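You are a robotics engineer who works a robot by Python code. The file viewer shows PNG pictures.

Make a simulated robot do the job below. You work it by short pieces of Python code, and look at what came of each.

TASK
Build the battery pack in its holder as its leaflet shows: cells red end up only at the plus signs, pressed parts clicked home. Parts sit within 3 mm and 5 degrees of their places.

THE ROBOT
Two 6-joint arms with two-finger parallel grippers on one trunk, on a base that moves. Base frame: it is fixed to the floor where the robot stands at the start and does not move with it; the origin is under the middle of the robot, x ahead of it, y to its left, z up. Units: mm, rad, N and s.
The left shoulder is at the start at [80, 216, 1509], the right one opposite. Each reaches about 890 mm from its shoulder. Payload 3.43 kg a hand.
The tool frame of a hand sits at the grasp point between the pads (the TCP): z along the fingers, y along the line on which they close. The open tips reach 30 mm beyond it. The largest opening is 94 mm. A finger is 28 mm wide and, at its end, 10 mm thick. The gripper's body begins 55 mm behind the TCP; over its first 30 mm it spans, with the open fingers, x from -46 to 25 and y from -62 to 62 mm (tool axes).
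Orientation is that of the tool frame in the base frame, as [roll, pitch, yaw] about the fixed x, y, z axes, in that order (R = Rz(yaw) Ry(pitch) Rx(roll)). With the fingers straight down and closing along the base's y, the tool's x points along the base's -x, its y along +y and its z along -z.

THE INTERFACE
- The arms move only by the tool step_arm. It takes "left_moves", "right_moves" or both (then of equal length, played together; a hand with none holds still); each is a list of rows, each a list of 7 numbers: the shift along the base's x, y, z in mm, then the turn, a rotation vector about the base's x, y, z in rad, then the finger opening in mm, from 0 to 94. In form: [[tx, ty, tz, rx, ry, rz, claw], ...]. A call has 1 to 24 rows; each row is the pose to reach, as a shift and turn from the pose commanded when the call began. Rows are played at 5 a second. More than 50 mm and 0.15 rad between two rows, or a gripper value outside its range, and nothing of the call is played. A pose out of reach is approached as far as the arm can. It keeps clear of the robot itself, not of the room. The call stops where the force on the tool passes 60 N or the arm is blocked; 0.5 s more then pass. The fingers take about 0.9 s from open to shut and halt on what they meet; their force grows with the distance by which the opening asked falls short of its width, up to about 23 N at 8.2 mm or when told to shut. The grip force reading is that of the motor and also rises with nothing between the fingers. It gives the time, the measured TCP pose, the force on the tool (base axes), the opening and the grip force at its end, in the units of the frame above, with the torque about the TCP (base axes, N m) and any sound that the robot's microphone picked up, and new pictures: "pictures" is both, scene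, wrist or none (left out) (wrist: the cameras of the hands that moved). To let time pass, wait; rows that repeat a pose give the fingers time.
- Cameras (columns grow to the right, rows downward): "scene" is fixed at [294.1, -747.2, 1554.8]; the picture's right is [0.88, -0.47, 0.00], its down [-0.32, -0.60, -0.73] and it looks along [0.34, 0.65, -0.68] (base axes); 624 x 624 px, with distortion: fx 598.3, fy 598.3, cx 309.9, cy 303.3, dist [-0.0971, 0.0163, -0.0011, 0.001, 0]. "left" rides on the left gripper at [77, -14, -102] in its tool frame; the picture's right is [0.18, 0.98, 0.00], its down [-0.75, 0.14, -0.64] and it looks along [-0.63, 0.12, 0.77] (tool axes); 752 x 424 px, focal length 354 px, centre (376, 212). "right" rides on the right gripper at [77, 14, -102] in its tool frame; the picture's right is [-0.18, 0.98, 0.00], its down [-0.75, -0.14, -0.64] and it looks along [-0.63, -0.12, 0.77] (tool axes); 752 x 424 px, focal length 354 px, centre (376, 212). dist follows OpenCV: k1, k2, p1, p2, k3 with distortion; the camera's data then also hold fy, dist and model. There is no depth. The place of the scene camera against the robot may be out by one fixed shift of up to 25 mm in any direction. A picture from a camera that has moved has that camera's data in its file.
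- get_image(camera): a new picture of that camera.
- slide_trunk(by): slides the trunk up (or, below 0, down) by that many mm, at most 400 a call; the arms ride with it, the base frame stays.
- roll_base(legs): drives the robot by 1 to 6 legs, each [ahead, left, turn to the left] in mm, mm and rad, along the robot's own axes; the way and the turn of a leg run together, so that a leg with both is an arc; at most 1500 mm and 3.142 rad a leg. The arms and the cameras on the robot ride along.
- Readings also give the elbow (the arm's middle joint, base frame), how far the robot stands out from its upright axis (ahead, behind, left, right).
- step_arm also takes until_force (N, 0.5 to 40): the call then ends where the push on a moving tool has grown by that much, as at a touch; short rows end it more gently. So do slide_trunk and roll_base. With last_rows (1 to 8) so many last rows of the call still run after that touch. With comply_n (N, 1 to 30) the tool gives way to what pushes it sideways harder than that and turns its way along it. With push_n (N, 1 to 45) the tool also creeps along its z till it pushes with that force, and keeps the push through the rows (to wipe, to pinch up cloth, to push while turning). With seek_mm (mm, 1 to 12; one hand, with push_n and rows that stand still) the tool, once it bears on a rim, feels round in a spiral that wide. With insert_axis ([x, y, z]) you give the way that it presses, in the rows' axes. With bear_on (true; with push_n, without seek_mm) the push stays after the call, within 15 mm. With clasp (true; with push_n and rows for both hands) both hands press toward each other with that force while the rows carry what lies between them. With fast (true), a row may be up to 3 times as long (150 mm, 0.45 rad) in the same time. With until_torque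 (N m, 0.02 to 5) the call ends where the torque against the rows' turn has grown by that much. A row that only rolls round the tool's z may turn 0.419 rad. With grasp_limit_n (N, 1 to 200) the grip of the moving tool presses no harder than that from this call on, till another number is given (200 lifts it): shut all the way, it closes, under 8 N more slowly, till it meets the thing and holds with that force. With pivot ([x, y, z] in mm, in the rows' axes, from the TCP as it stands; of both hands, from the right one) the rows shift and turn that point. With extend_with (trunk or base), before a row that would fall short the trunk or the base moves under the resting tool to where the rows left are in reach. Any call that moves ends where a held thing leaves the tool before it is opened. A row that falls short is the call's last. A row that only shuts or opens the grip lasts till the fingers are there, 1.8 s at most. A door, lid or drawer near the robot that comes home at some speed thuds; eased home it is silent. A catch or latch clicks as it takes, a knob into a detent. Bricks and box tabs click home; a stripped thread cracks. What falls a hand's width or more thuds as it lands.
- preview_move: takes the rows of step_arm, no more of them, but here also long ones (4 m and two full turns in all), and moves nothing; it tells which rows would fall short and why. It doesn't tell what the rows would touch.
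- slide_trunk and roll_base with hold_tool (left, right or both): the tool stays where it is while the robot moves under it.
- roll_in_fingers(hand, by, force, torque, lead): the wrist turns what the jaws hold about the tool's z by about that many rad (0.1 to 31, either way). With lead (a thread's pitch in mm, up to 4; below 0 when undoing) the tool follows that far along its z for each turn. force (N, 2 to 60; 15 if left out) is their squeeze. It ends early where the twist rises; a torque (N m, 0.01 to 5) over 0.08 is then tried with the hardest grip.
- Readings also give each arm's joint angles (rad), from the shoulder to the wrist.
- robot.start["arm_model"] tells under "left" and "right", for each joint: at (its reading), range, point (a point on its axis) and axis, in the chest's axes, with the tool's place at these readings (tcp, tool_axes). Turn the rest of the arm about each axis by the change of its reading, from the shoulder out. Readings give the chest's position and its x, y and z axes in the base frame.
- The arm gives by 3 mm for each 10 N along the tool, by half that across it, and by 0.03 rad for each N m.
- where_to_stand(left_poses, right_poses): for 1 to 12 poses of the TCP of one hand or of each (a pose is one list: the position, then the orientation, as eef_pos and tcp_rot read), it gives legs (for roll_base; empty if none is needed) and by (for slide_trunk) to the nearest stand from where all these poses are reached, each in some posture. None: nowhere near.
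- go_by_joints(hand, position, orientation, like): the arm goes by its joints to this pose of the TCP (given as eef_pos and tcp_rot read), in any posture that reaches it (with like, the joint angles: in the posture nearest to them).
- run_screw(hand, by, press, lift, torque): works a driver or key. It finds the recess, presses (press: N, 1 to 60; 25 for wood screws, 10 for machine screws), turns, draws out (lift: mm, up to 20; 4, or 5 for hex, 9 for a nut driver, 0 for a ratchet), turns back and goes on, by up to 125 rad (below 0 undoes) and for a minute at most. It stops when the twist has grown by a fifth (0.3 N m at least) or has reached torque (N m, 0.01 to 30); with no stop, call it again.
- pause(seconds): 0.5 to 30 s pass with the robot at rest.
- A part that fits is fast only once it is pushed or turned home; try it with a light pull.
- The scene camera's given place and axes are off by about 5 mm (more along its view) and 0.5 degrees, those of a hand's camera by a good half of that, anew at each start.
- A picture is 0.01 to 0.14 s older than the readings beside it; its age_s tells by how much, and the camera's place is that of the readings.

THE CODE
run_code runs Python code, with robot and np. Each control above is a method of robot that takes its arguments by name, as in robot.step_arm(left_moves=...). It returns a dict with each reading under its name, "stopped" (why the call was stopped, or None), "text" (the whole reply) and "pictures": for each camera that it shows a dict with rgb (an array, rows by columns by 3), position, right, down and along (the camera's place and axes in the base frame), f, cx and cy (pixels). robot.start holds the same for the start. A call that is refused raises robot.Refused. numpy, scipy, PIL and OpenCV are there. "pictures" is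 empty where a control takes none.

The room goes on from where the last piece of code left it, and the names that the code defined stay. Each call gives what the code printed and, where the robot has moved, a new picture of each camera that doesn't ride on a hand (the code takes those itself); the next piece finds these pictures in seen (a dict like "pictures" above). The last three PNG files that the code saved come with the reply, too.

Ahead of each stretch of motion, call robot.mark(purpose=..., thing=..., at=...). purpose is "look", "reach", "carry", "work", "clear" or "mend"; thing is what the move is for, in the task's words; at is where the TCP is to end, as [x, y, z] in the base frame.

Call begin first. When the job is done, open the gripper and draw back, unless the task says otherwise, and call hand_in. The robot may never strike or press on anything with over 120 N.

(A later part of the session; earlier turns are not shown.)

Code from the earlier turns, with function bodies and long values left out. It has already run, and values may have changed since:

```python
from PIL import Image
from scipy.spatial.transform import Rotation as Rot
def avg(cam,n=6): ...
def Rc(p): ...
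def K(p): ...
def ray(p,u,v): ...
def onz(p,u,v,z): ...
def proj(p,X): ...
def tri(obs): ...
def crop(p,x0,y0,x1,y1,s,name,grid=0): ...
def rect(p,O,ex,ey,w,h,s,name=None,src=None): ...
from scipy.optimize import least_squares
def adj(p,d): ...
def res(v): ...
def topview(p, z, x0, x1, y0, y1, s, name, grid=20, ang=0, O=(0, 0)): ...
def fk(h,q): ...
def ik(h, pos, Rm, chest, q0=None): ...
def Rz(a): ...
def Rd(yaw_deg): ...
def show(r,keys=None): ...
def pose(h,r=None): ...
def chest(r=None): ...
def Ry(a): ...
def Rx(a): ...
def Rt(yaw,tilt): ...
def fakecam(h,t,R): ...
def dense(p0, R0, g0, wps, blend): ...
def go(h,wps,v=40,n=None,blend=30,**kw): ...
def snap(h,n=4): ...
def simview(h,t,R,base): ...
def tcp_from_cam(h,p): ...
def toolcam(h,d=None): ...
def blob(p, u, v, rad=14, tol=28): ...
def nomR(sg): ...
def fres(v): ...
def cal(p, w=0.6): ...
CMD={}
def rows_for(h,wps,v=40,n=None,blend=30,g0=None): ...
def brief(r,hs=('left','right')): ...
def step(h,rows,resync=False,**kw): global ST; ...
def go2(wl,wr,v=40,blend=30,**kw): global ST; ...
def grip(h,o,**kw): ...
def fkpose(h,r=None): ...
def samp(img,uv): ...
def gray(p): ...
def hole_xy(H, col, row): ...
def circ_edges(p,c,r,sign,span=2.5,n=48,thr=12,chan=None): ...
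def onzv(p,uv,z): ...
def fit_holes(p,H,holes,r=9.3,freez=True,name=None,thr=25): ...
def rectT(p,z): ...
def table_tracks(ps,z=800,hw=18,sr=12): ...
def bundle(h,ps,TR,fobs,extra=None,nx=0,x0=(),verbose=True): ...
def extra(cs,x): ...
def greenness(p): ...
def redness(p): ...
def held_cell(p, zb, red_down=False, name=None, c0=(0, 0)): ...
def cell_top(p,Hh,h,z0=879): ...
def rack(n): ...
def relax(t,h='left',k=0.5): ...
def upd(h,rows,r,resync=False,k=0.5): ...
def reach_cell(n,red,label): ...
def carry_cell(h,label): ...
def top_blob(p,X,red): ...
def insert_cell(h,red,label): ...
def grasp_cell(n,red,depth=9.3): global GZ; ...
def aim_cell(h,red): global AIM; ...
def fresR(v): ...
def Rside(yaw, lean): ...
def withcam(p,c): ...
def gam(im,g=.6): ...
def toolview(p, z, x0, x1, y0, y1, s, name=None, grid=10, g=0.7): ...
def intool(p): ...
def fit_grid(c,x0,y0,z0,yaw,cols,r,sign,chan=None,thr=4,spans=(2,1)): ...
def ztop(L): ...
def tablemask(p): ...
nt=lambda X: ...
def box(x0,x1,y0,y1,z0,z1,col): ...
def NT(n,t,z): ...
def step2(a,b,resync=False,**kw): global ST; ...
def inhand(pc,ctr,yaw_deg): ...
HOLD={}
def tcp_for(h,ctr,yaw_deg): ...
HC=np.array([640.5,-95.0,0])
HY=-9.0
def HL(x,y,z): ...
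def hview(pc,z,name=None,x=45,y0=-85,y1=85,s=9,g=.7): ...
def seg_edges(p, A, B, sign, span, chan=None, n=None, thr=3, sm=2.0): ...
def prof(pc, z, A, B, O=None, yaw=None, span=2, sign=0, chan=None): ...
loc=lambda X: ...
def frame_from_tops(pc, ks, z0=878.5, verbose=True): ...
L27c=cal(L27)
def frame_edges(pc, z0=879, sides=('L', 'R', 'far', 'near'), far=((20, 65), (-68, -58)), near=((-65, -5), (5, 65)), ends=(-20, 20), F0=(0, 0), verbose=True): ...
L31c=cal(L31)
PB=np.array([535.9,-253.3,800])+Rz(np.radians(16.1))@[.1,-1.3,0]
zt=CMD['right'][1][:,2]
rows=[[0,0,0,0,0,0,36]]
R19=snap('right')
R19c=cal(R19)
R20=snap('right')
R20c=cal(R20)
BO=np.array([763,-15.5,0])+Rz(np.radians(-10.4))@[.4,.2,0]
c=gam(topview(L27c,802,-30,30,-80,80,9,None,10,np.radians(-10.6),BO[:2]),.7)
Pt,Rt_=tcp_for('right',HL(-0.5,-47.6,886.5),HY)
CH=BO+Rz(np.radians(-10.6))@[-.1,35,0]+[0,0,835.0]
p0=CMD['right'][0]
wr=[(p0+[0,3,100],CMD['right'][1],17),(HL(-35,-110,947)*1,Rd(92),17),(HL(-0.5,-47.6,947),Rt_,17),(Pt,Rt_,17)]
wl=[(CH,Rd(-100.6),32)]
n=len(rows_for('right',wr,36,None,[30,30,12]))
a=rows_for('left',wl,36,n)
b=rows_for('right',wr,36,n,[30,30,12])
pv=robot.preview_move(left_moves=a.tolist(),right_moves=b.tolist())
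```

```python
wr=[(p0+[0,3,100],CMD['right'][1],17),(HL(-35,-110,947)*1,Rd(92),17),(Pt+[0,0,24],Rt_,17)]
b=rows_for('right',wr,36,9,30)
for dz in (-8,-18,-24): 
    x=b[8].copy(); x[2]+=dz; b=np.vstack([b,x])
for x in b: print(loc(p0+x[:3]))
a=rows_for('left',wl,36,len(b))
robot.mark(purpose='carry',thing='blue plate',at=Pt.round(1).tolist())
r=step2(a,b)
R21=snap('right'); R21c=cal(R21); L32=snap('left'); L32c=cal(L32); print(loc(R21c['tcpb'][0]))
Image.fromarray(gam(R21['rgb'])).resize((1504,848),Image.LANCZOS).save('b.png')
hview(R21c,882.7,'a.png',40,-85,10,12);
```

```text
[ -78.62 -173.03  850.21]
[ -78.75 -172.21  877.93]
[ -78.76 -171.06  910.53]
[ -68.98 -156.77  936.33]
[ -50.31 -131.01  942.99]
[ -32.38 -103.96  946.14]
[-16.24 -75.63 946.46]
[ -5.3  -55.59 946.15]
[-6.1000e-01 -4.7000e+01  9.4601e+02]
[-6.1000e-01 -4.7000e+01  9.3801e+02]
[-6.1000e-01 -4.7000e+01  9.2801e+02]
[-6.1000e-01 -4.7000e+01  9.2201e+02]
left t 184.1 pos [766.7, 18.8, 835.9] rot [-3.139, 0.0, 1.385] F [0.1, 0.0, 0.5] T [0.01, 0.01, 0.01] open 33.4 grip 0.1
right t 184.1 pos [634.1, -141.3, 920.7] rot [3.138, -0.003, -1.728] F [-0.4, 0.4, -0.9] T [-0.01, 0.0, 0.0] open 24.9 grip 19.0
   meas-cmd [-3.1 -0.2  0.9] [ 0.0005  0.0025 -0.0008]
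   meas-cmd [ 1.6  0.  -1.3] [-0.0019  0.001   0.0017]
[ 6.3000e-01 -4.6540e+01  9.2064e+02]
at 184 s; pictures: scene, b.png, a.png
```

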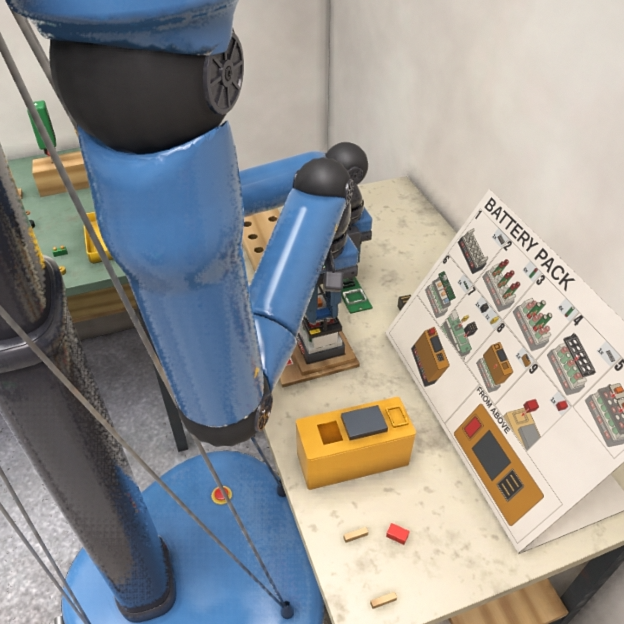

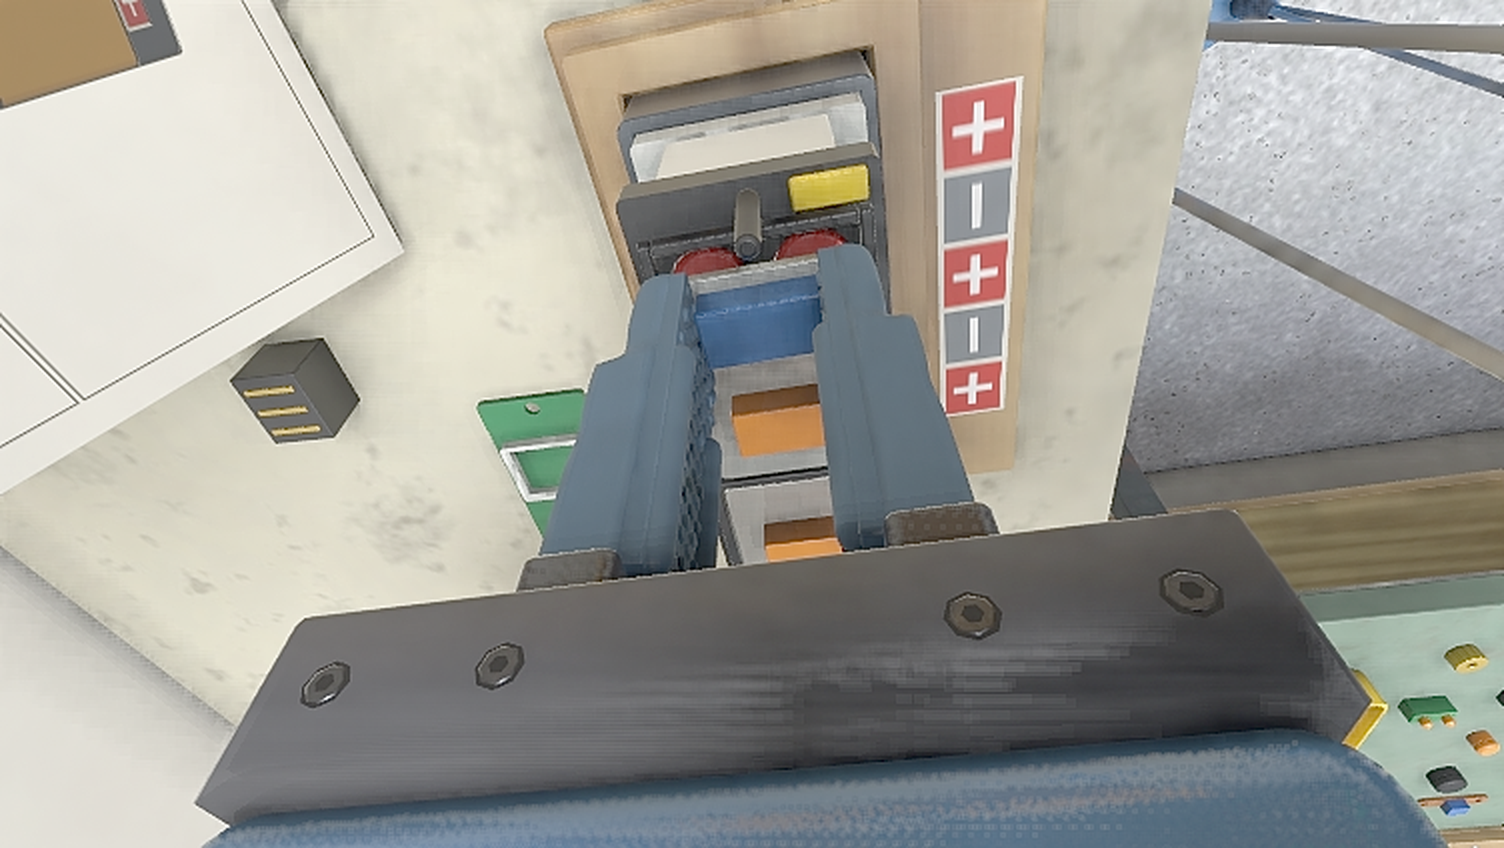

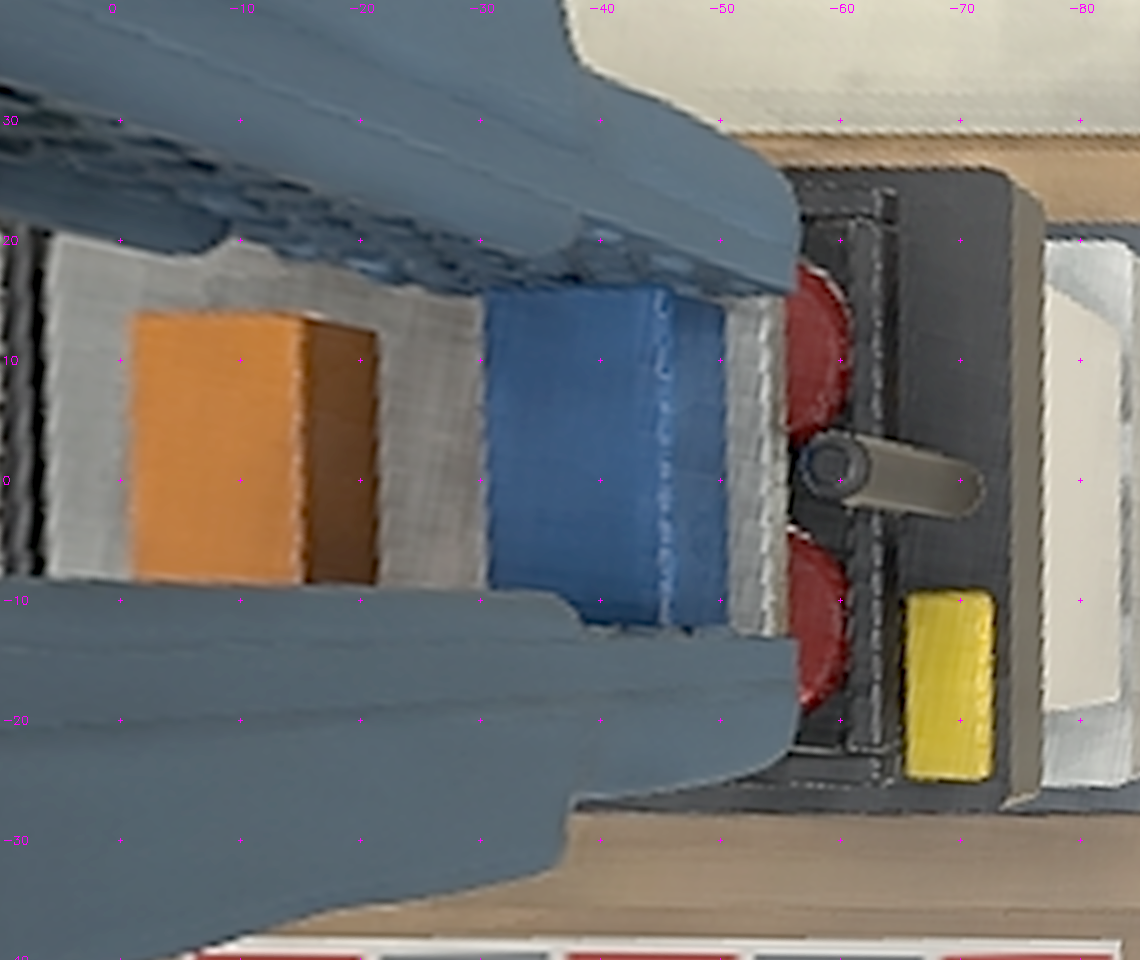

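```python
pc=R21c; t,R=pc['tcpb']; zb=(t+R@HOLD['right'][0])[2]; print('plate',loc(t+R@HOLD['right'][0]))
for z in (878.6,):
    print('R end',prof(pc,z,(-22,-71),(-2,-71),sign=0,span=1.8),prof(pc,z,(4,-71),(22,-71),sign=0,span=1.8))
    print('far',prof(pc,z,(27.5,-66),(27.5,-54),span=1.8),'near',prof(pc,z,(-28,-68),(-28,-54),span=1.8),prof(pc,z,(-28,-54),(-28,-42),span=1.8))
print('plate edge bottom',prof(pc,zb,(-11,-56.5),(0,-56.5),span=1.5),prof(pc,zb,(3,-56.5),(13,-56.5),span=1.5))
print('handle base',prof(pc,zb+3,(-11,-54),(0,-54),span=1.5),prof(pc,zb+3,(2,-54),(12,-54),span=1.5))
print('handle far top',prof(pc,zb+12,(-7,-40),(2,-40),span=1.5),prof(pc,zb+12,(3,-40),(12,-40),span=1.5))
print('orange handle',prof(pc,890.7,(-7,-5),(2,-5),span=2),prof(pc,890.7,(3,-5),(12,-5),span=2),prof(pc,890.7,(13,-17),(13,-7),span=2))
ims=[gam(topview(pc,z,-32,32,-78,-28,12,None,5,np.radians(HY),HC[:2]),.6) for z in (878.6,882.6,zb+3)]
Image.fromarray(np.hstack(ims)).save('a.png')
```

```text
plate [ 7.3000e-01 -4.7160e+01  8.8512e+02]
R end (array([-15.33, -71.  ]), 0.43, 13) None
far (array([ 27.3, -60. ]), 0.04, 12) near (array([-28.4, -61. ]), 0.06, 13) (array([-28.3, -48. ]), 0.07, 11)
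plate edge bottom (array([ -5.5, -56.7]), 0.46, 11) (array([  8. , -55.3]), 0.48, 9)
handle base (array([ -5.5, -53.6]), 0.04, 11) (array([  7. , -53.4]), 0.0, 9)
handle far top (array([ -2.5, -40.3]), 0.05, 9) (array([  7.5, -40.1]), 0.06, 8)
orange handle (array([-2.5, -6.6]), 0.41, 9) (array([ 8.62, -6.2 ]), 0.42, 7) (array([ 12.7, -12. ]), 0.73, 9)
at 184 s; pictures: a.png
```

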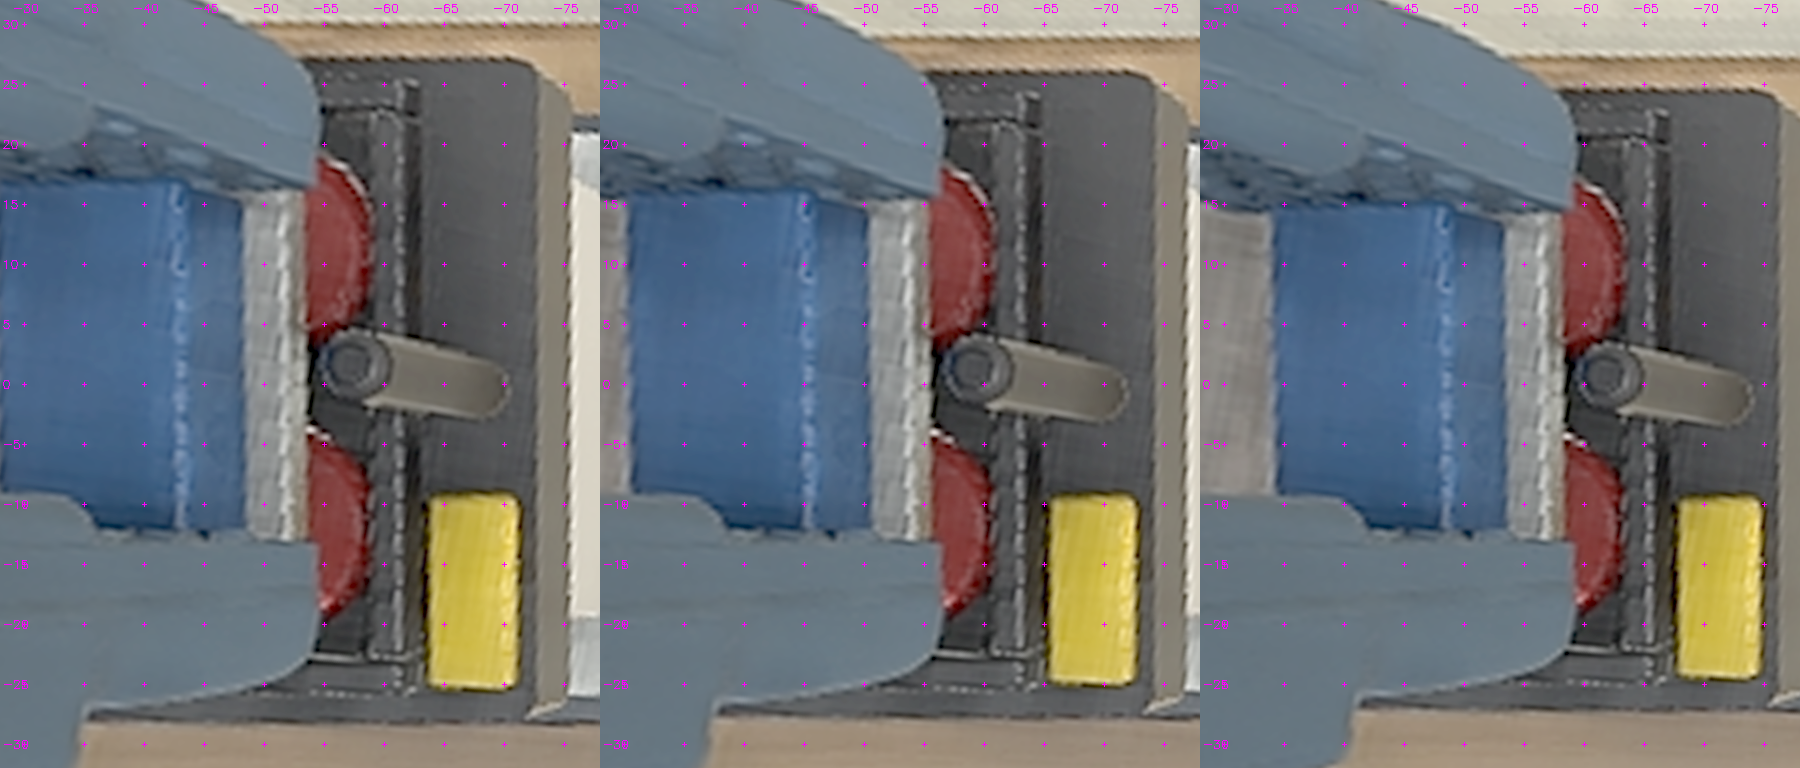

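```python
def line(pc,z,A,B,O=None,yaw=None,span=1.2,sign=0,chan=None,thr=3,name=''):
    O=HC if O is None else O; Rm=Rz(np.radians(HY if yaw is None else yaw)); W=lambda a:np.r_[O[:2],z]+Rm@np.r_[a,0]
    uv,s=seg_edges(pc,W(A),W(B),sign,span,chan,n=max(int(2*np.hypot(A[0]-B[0],A[1]-B[1])),6),thr=thr)
    if len(uv)<4: print(name,'none'); return None
    Q=((onzv(pc,uv,z)-np.r_[O[:2],z])@Rm)[:,:2]
    k=0 if abs(A[0]-B[0])>abs(A[1]-B[1]) else 1; m=(A[k]+B[k])/2
    s_=least_squares(lambda v:v[0]+v[1]*(Q[:,k]-m)-Q[:,1-k],[np.median(Q[:,1-k]),0],loss='cauchy',f_scale=.1)
    ang=np.degrees(s_.x[1])*(1 if k==0 else -1)
    print(name,'xy'[1-k],'=',round(s_.x[0],2),'at','xy'[k],m,'yaw',round(ang,2),'n',len(Q),int((abs(s_.fun)<.2).sum()))
    return s_.x[0],ang
line(pc,878.6,(-23,-72.6),(23,-72.6),sign=-1,name='R end')
line(pc,878.6,(-28.3,-68),(-28.3,-40),sign=0,name='near')
line(pc,878.6,(27.3,-68),(27.3,-53),sign=0,name='far')
line(pc,zb+3,(-11,-53.5),(13,-53.5),sign=-1,name='handle base')
line(pc,zb,(-11,-56.7),(13,-56.7),sign=1,name='plate bottom')
line(pc,zb+12,(-7,-40.2),(13,-40.2),sign=1,name='handle far')
line(pc,881.7,(-7,8),(18,8),sign=-1,span=2.5,name='orange plate far')
line(pc,881.7,(-7,-21),(11,-21),sign=-1,span=2.5,name='orange handle base')
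line(pc,890.7,(-7,-6.5),(12,-6.5),sign=1,span=2,name='orange handle far')
print(np.degrees(Rot.from_matrix(R@Rd(81).T).as_rotvec()))
```

```text
R end y = -72.76 at x 0.0 yaw -0.17 n 92 92
near x = -28.35 at y -54.0 yaw -0.35 n 56 56
far x = 27.32 at y -60.5 yaw -0.11 n 30 30
handle base y = -53.51 at x 1.0 yaw 0.58 n 48 48
plate bottom y = -56.71 at x 1.0 yaw 0.45 n 48 45
handle far y = -40.22 at x 3.0 yaw 1.04 n 40 38
orange plate far y = 7.12 at x 5.5 yaw 0.26 n 50 47
orange handle base y = -20.85 at x 2.0 yaw 0.19 n 36 36
orange handle far y = -7.3 at x 2.5 yaw -6.34 n 38 18
[-0.057424    0.18957791  0.05851907]
at 184 s; pictures: none, as the robot has not moved
```

```python
ims=[gam(topview(pc,z,-20,22,-60,-34,22,None,2,np.radians(HY),HC[:2]),.6) for z in (zb+3,zb+12)]
Image.fromarray(np.hstack(ims)).save('a.png')
```

```text
at 184 s; pictures: a.png
```

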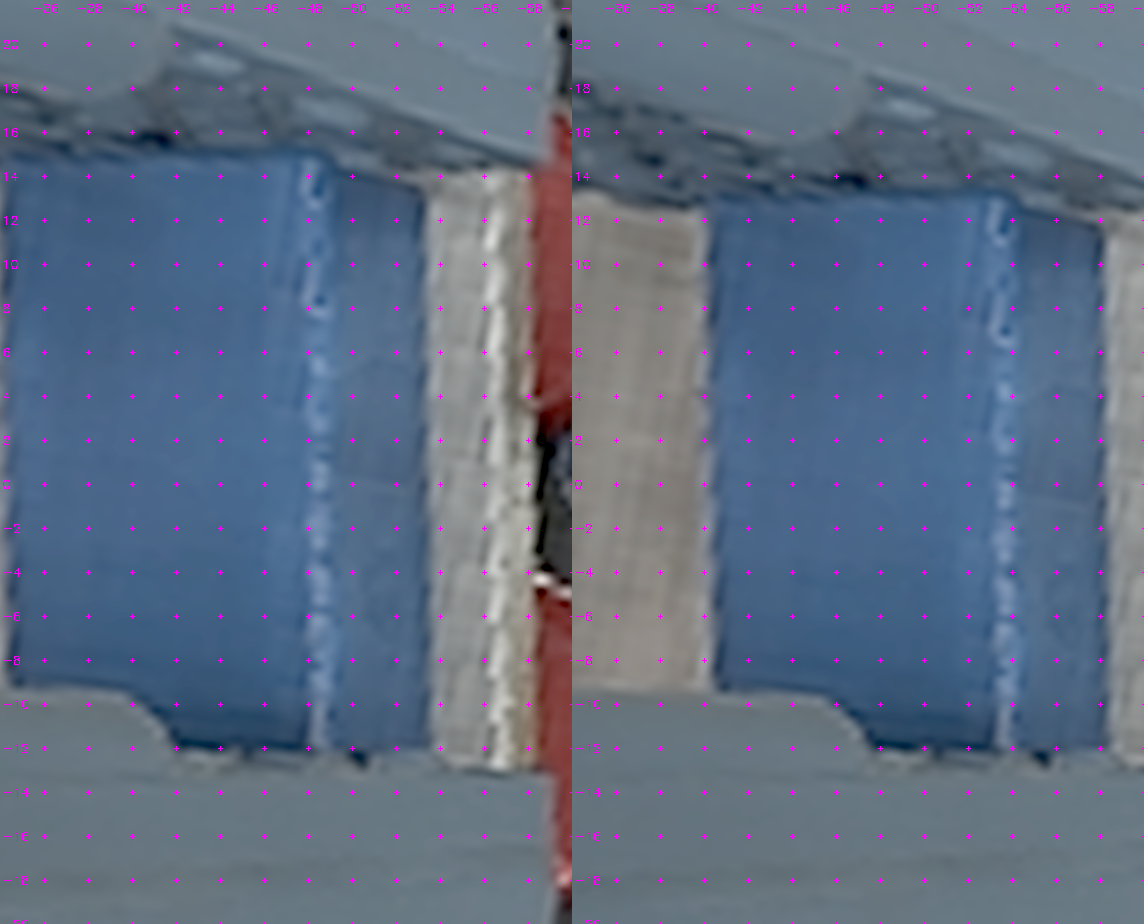

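```python
d=Rz(np.radians(HY))@[-1.17,-2.9,-1.2]; a_=np.radians(-0.75)
robot.mark(purpose='carry',thing='blue plate',at=(t+d+[0,0,-5]).round(1).tolist())
r=step('right',[[*(d*.6),0,0,a_*.6,17],[*d,0,0,a_,17]])
def bluecheck(pc):
    t,R=pc['tcpb']; zb=(t+R@HOLD['right'][0])[2]; P=loc(t+R@HOLD['right'][0]); y=P[1]+.3; print('plate',P)
    e=line(pc,878.6,(-23,-72.3),(23,-72.3),sign=-1,span=1.8,name='R end')
    n_=line(pc,878.6,(-28.3,-68),(-28.3,-40),span=1.5,name='near'); f_=line(pc,878.6,(27.3,-68),(27.3,-56),span=1.5,name='far')
    h_=line(pc,zb+3,(P[0]-11,y-6.65),(P[0]+12,y-6.65),sign=-1,name='handle base')
    print('err x',round((n_[0]+f_[0])/2-(P[0]-.08),2),'y',round(e[0]+23-(h_[0]+6.65),2),'yaw',round(e[1]-h_[1],2))
R22=snap('right'); R22c=cal(R22); bluecheck(R22c)
b=gam(topview(L32c,812,-30,30,0,80,9,None,10,np.radians(-10.6),BO[:2]),.7); Image.fromarray(b).save('b.png'); print(Rz(np.radians(10.6))@(L32c['tcpb'][0]-BO))
```

```text
right t 184.8 pos [631.5, -143.1, 920.2] rot [3.139, -0.002, -1.743] F [0.3, 0.0, 1.0] T [0.02, 0.0, 0.02] open 24.9 grip 18.6
   meas-cmd [-0.2  0.9  0. ] [-0.0001 -0.0007 -0.0011]
plate [ -1.97 -49.64 884.44]
R end y = -73.89 at x 0.0 yaw 0.02 n 47 38
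near x = -29.42 at y -54.0 yaw -0.42 n 56 28
far x = 27.09 at y -62.0 yaw -0.15 n 24 22
handle base y = -56.0 at x -1.4700000000000006 yaw -0.17 n 46 44
err x 0.88 y -1.54 yaw 0.19
[ -2.73897546  34.77543067 836.84956755]
at 185 s; pictures: scene, b.png
```

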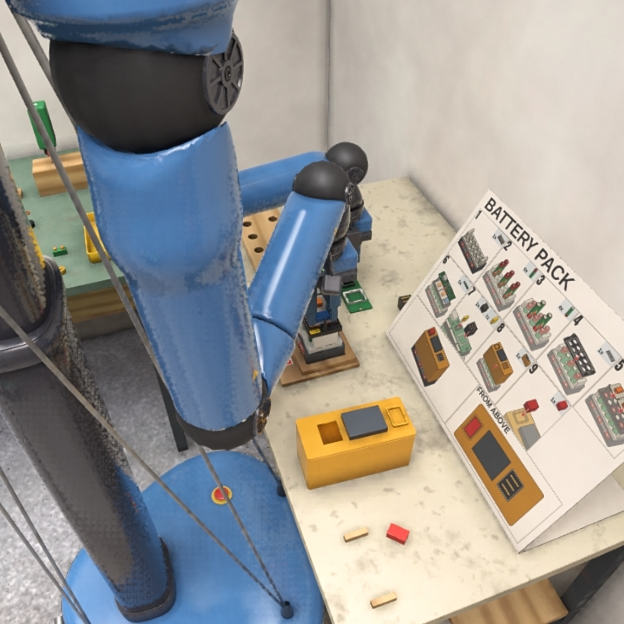

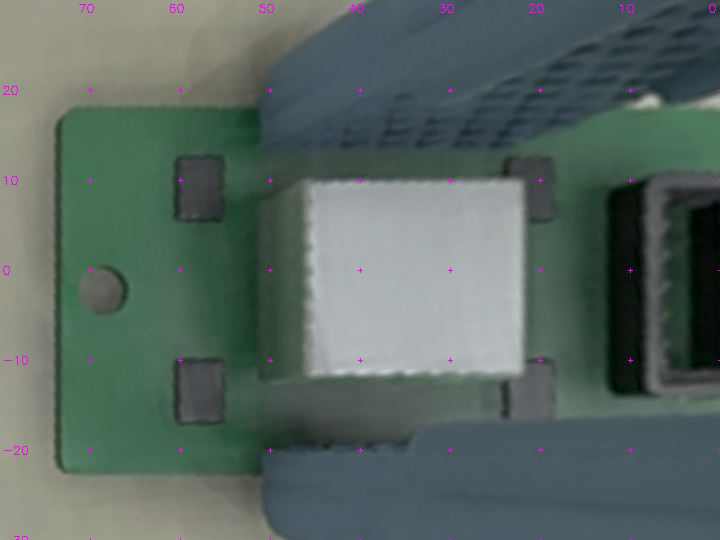

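```python
pc=R22c
line(pc,878.6,(-23,-73.8),(23,-73.8),sign=-1,span=1.5,name='R end')
line(pc,878.6,(-29,-68),(-29,-45),span=1.8,name='near'); line(pc,878.6,(27.1,-68),(27.1,-57),span=1.5,name='far')
line(pc,881.7,(-7,6),(16,6),sign=-1,span=2.5,name='orange plate far')
line(pc,881.7,(-9,-22),(9,-22),sign=-1,span=2.5,name='orange handle base')
print(pc['tcp'][0],tcp_from_cam('right',pc)[0],R21c['tcp'][0],tcp_from_cam('right',R21c)[0])
ims=[gam(topview(p_,878.6,-32,32,-78,-28,12,None,5,np.radians(HY),HC[:2]),.6) for p_ in (R21c,R22c)]
Image.fromarray(np.hstack(ims)).save('a.png')
```

```text
R end y = -74.06 at x 0.0 yaw -0.34 n 91 90
near x = -30.03 at y -56.5 yaw -0.25 n 46 27
far x = 27.09 at y -62.5 yaw -0.18 n 22 20
orange plate far y = 5.29 at x 4.5 yaw 8.18 n 11 5
orange handle base y = -21.29 at x 0.0 yaw 1.32 n 36 10
[ 631.5 -143.1  920.2] [ 631.42541863 -144.8317851   918.56039292] [ 634.1 -141.3  920.7] [ 634.50586662 -142.8231906   919.2417854 ]
at 185 s; pictures: a.png
```

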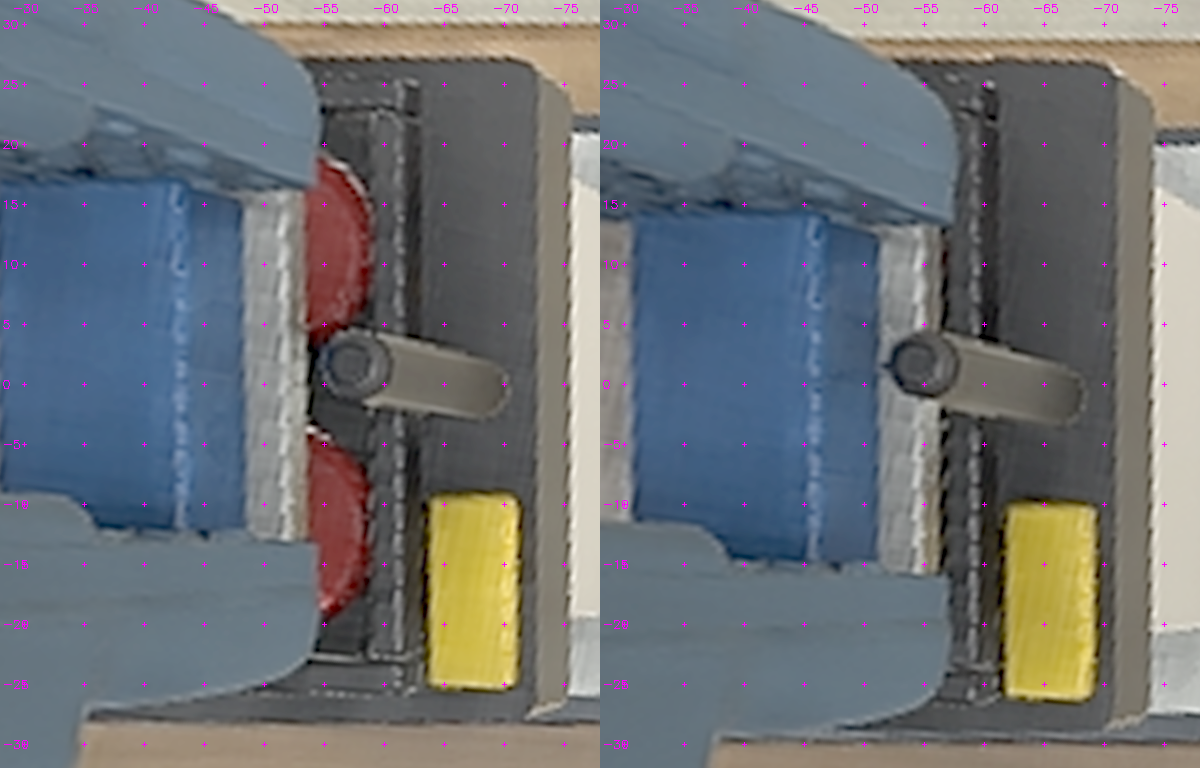

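```python
d=Rz(np.radians(HY))@[0.7,0.65,0]
robot.mark(purpose='carry',thing='blue plate',at=(R22c['tcpb'][0]+d+[0,0,-5]).round(1).tolist())
rows=[[d[0],d[1],z,0,0,0,17] for z in (0,-1.5,-3,-4.5,-6,-7.5)]
r=step('right',rows,until_force=3)
R23=snap('right'); R23c=cal(R23); print(loc(R23c['tcpb'][0]))
ims=[gam(topview(p_,878.6,-32,32,-78,-28,12,None,5,np.radians(HY),HC[:2]),.6) for p_ in (R22c,R23c)]
Image.fromarray(np.hstack(ims)).save('a.png')
```

```text
right t 186.4 pos [632.4, -143.7, 917.6] rot [3.139, -0.004, -1.743] F [-0.4, -0.2, 1.1] T [0.01, -0.01, 0.02] open 24.9 grip 18.8
  stopped: stopped in row 5 (right hand): the force on the tool changed by as much as was asked; the commanded pose now lies on the row's line, as far along as the tool got {'stopped in row 5 (right hand)': "the force on the tool changed by as much as was asked; the commanded pose now lies on the row's line, as far along as the tool got"}
   meas-cmd [-0.  -0.7  4.9] [-0.002   0.     -0.0005]
[-5.3000e-01 -4.9650e+01  9.1729e+02]
at 186 s; pictures: scene, a.png
```

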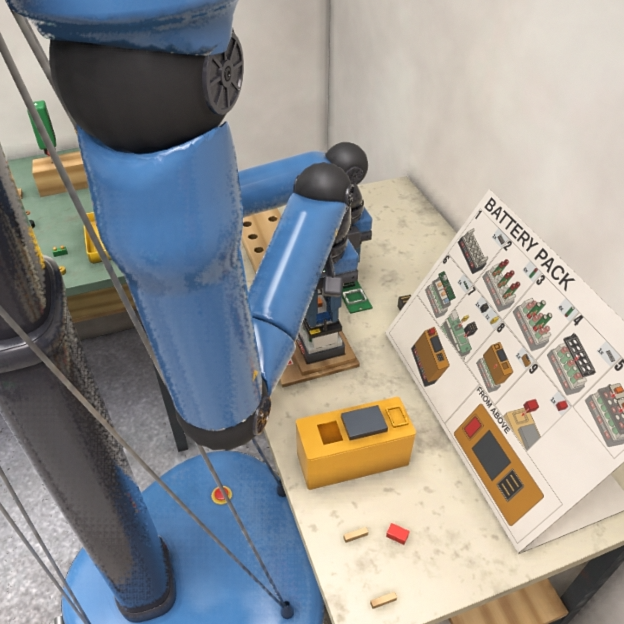

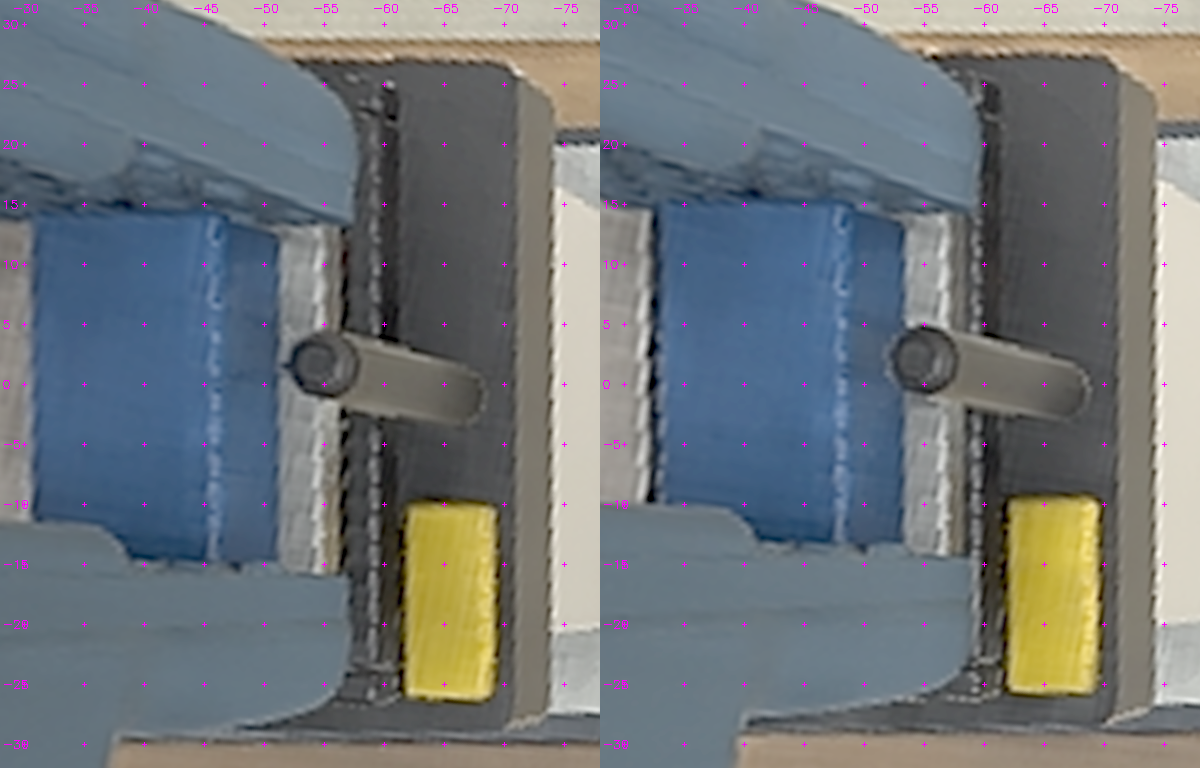

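```python
ey=Rz(np.radians(HY))@[0,1,0]
robot.mark(purpose='work',thing='blue plate',at=(R23c['tcpb'][0]+ey*1.7+[0,0,-3]).round(1).tolist())
rows=[[*(ey[:2]*s),0,0,0,0,17] for s in (0.4,0.8,1.1,1.4,1.7,1.9,1.9)]
r=step('right',rows,push_n=2,resync=True)
R24=snap('right'); R24c=cal(R24); print(loc(R24c['tcpb'][0]))
ims=[gam(topview(p_,878.6,-32,32,-78,-28,12,None,5,np.radians(HY),HC[:2]),.6) for p_ in (R23c,R24c)]
Image.fromarray(np.hstack(ims)).save('a.png')
```

```text
right t 187.9 pos [632.3, -141.6, 917.4] rot [3.14, -0.001, -1.743] F [-0.9, 0.4, 1.3] T [-0.01, 0.0, 0.02] open 24.9 grip 18.3
   meas-cmd [-0.4  0.2 -0.2] [ 0.0028 -0.0015  0.    ]
[ -1.46 -47.29 917.32]
at 188 s; pictures: scene, a.png
```

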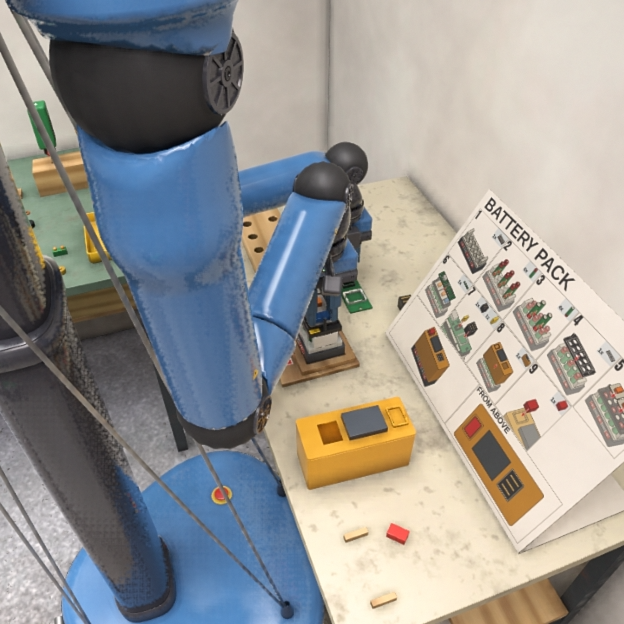

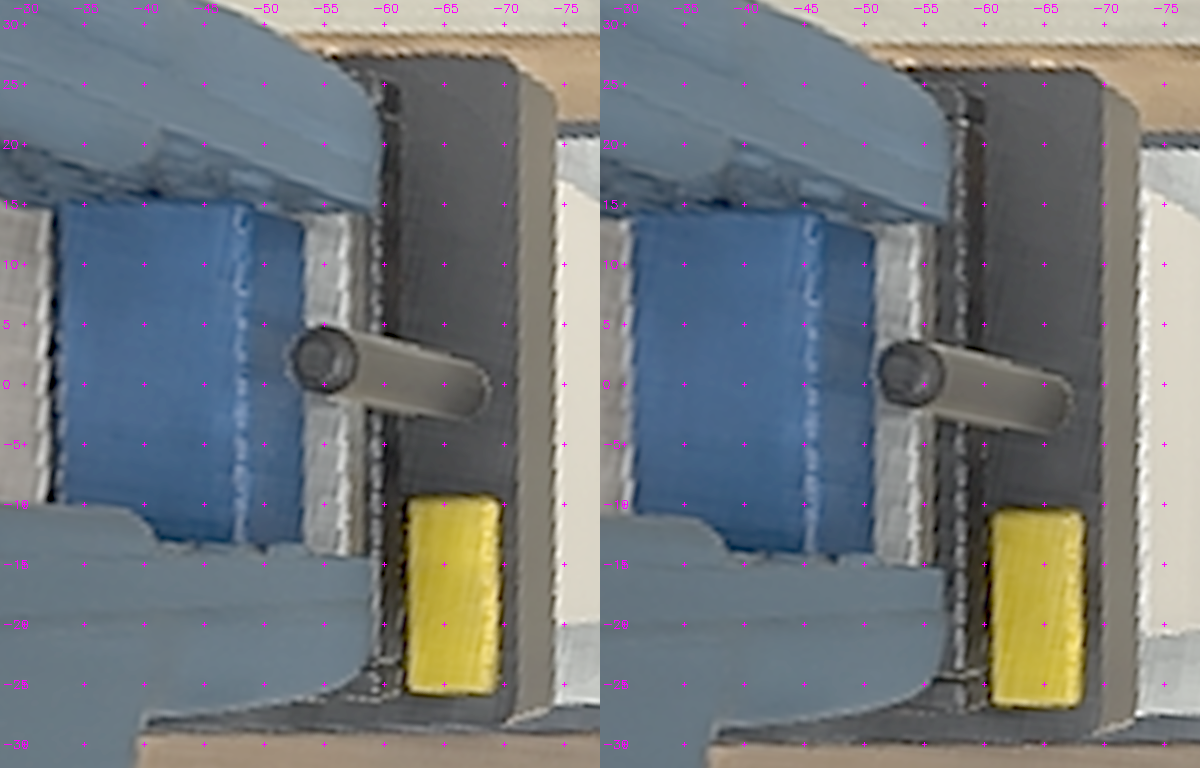

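```python
rows=[[*(ey[:2]*s),0,0,0,0,17] for s in (0.25,0.5,0.7,0.7,0.7,0.7)]
r=step('right',rows,push_n=3,resync=True)
R25=snap('right'); R25c=cal(R25); print(loc(R25c['tcpb'][0]))
ims=[gam(topview(p_,878.6,-32,32,-78,-28,12,None,5,np.radians(HY),HC[:2]),.6) for p_ in (R24c,R25c)]
Image.fromarray(np.hstack(ims)).save('a.png')
```

```text
right t 189.6 pos [633.7, -140.6, 914.6] rot [3.138, -0.001, -1.743] F [0.0, 0.7, -0.5] T [-0.02, 0.01, -0.03] open 24.9 grip 18.1
  stopped: None {'left_mean force': [0.08, 0.04, -0.14], 'right_mean force': [-0.08, -0.1, 0.4]}
   meas-cmd [ 1.3  0.3 -2.8] [ 0.0003  0.002  -0.    ]
[-1.7000e-01 -4.6660e+01  9.1495e+02]
at 190 s; pictures: scene, a.png
```

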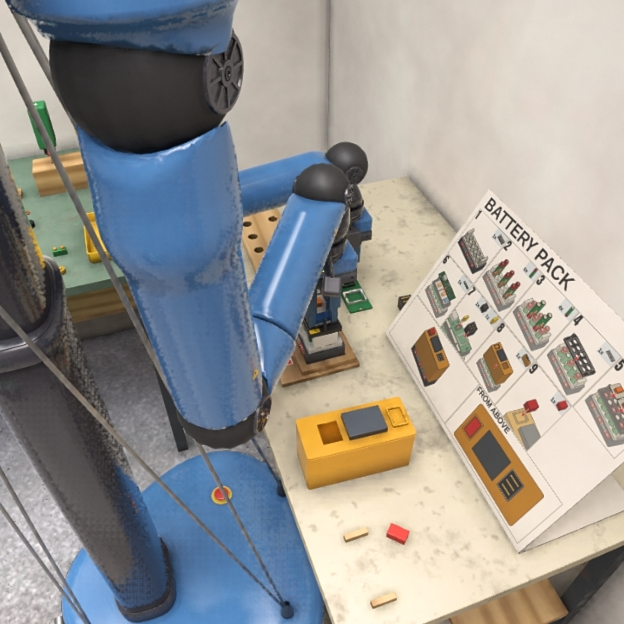

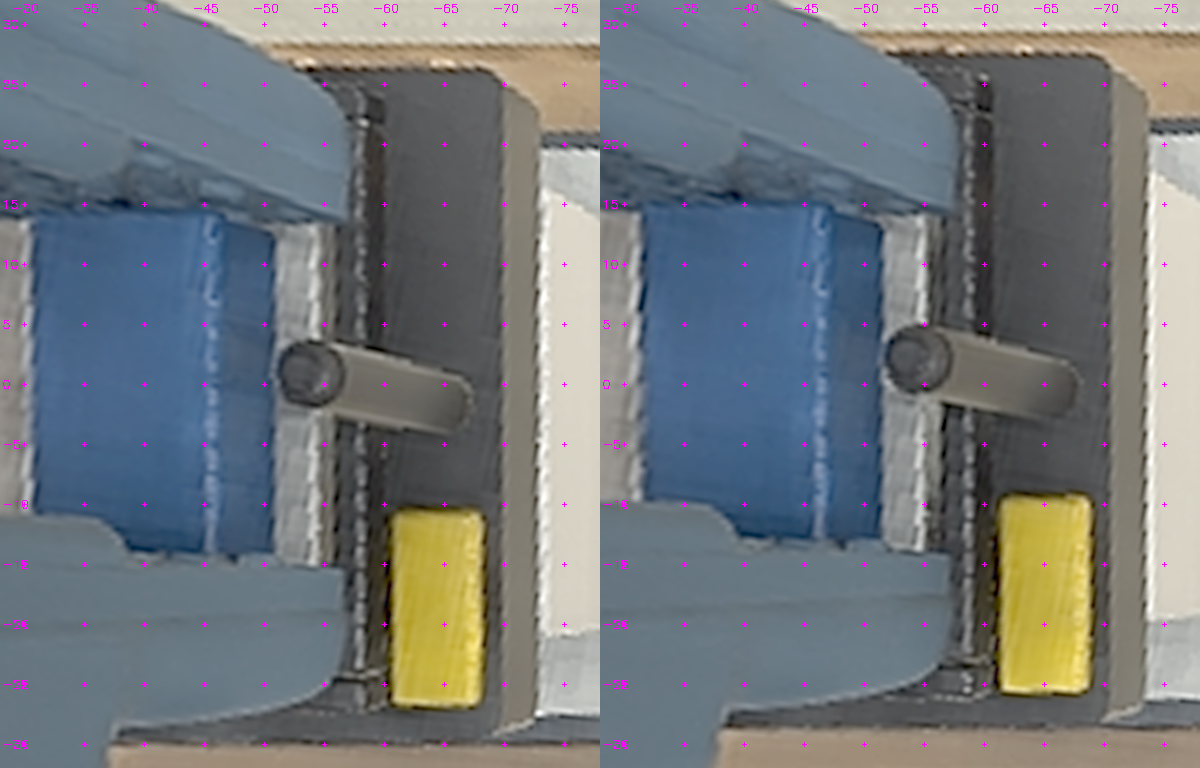

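```python
robot.mark(purpose='work',thing='blue plate',at=[633.7,-140.6,913.5])
rows=[[0,0,z,0,0,0,17] for z in (-1.2,-2.4,-3.6,-4.8,-6,-7)]
r=step('right',rows,until_force=11); print(r.get('heard'))
```

```text
right t 191.3 pos [633.0, -140.1, 914.1] rot [3.14, -0.003, -1.743] F [0.3, -0.1, 0.8] T [-0.01, -0.04, -0.01] open 24.9 grip 18.4
  stopped: stopped in row 6 (right hand): the force on the tool changed by as much as was asked; the commanded pose now lies on the row's line, as far along as the tool got {'heard': 'snap', 'stopped in row 6 (right hand)': "the force on the tool changed by as much as was asked; the commanded pose now lies on the row's line, as far along as the tool got"}
   meas-cmd [-0.7  0.5  6.5] [-0.0023 -0.0016  0.    ]
snap
at 191 s; pictures: scene
```

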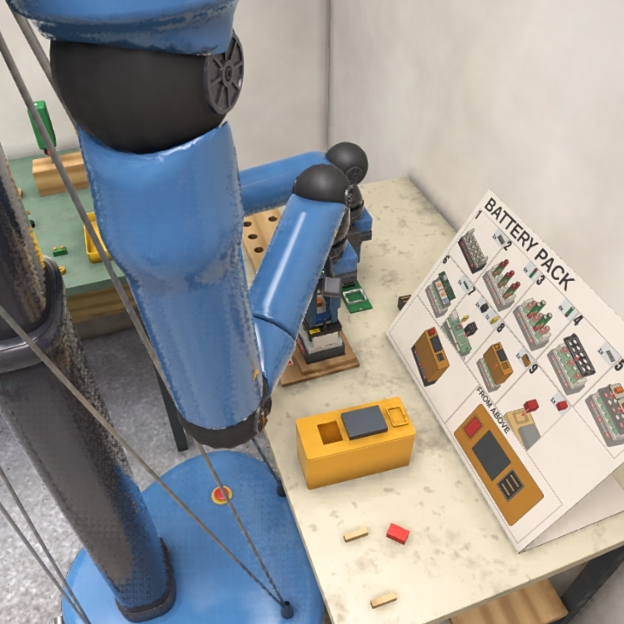

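```python
PK=HL(0,-128,945)
robot.mark(purpose='clear',thing='blue plate',at=PK.round(1).tolist())
d=Rz(np.radians(-10.6))@[2.0,0,-1.5]
r=step2([[*d,0,0,0,32]]*2,[[0,0,0,0,0,0,36]]*2)
robot.mark(purpose='reach',thing='board',at=(L32c['tcpb'][0]+d).round(1).tolist())
p0=CMD['right'][0]
b=rows_for('right',[(p0+[0,0,26],None,40),(PK,Rd(81),60)],25,6,15)
a=np.array([[0,0,0,0,0,0,13.5]]*len(b),float)
r=step2(a,b)
L33=snap('left'); L33c=cal(L33); R26=snap('right'); R26c=cal(R26); print(Rz(np.radians(10.6))@(L33c['tcpb'][0]-BO))
Image.fromarray(np.vstack([gam(L33['rgb']),gam(R26['rgb'])])).resize((1128,1272),Image.LANCZOS).save('a.png')
b=gam(topview(L33c,802,-30,30,-80,80,9,None,10,np.radians(-10.6),BO[:2]),.7); Image.fromarray(np.vstack([b,hview(R26c,881.7,None,40,-80,80,9)])).save('b.png')
```

```text
left t 192.1 pos [769.3, 18.8, 834.2] rot [-3.139, 0.0, 1.385] F [1.0, 0.6, -0.1] T [0.0, -0.04, 0.01] open 33.4 grip 0.2
right t 192.1 pos [633.1, -140.1, 913.9] rot [3.14, -0.001, -1.743] F [0.4, -0.6, 0.0] T [0.0, -0.02, -0.03] open 36.4 grip 0.1
   meas-cmd [-0.9  0.2  0.2] [ 0.0002  0.0013 -0.0004]
   meas-cmd [ 0.1  0.  -0.2] [ 0.002  -0.0003 -0.    ]
left t 194.0 pos [769.6, 18.8, 833.8] rot [-3.139, 0.002, 1.385] F [-0.2, -0.2, 0.3] T [0.04, 0.02, 0.01] open 21.0 grip 22.3
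right t 194.0 pos [621.1, -222.2, 945.1] rot [-3.134, 0.003, -1.727] F [0.2, -0.1, -0.1] T [0.01, 0.0, 0.01] open 63.0 grip 0.0
   meas-cmd [-0.2  0.1 -0.3] [-0.0018  0.001  -0.0002]
   meas-cmd [ 0.6 -0.8  0.1] [ 0.0018 -0.008   0.0009]
[9.68852949e-02 3.48635726e+01 8.34206738e+02]
at 194 s; pictures: scene, a.png, b.png
```

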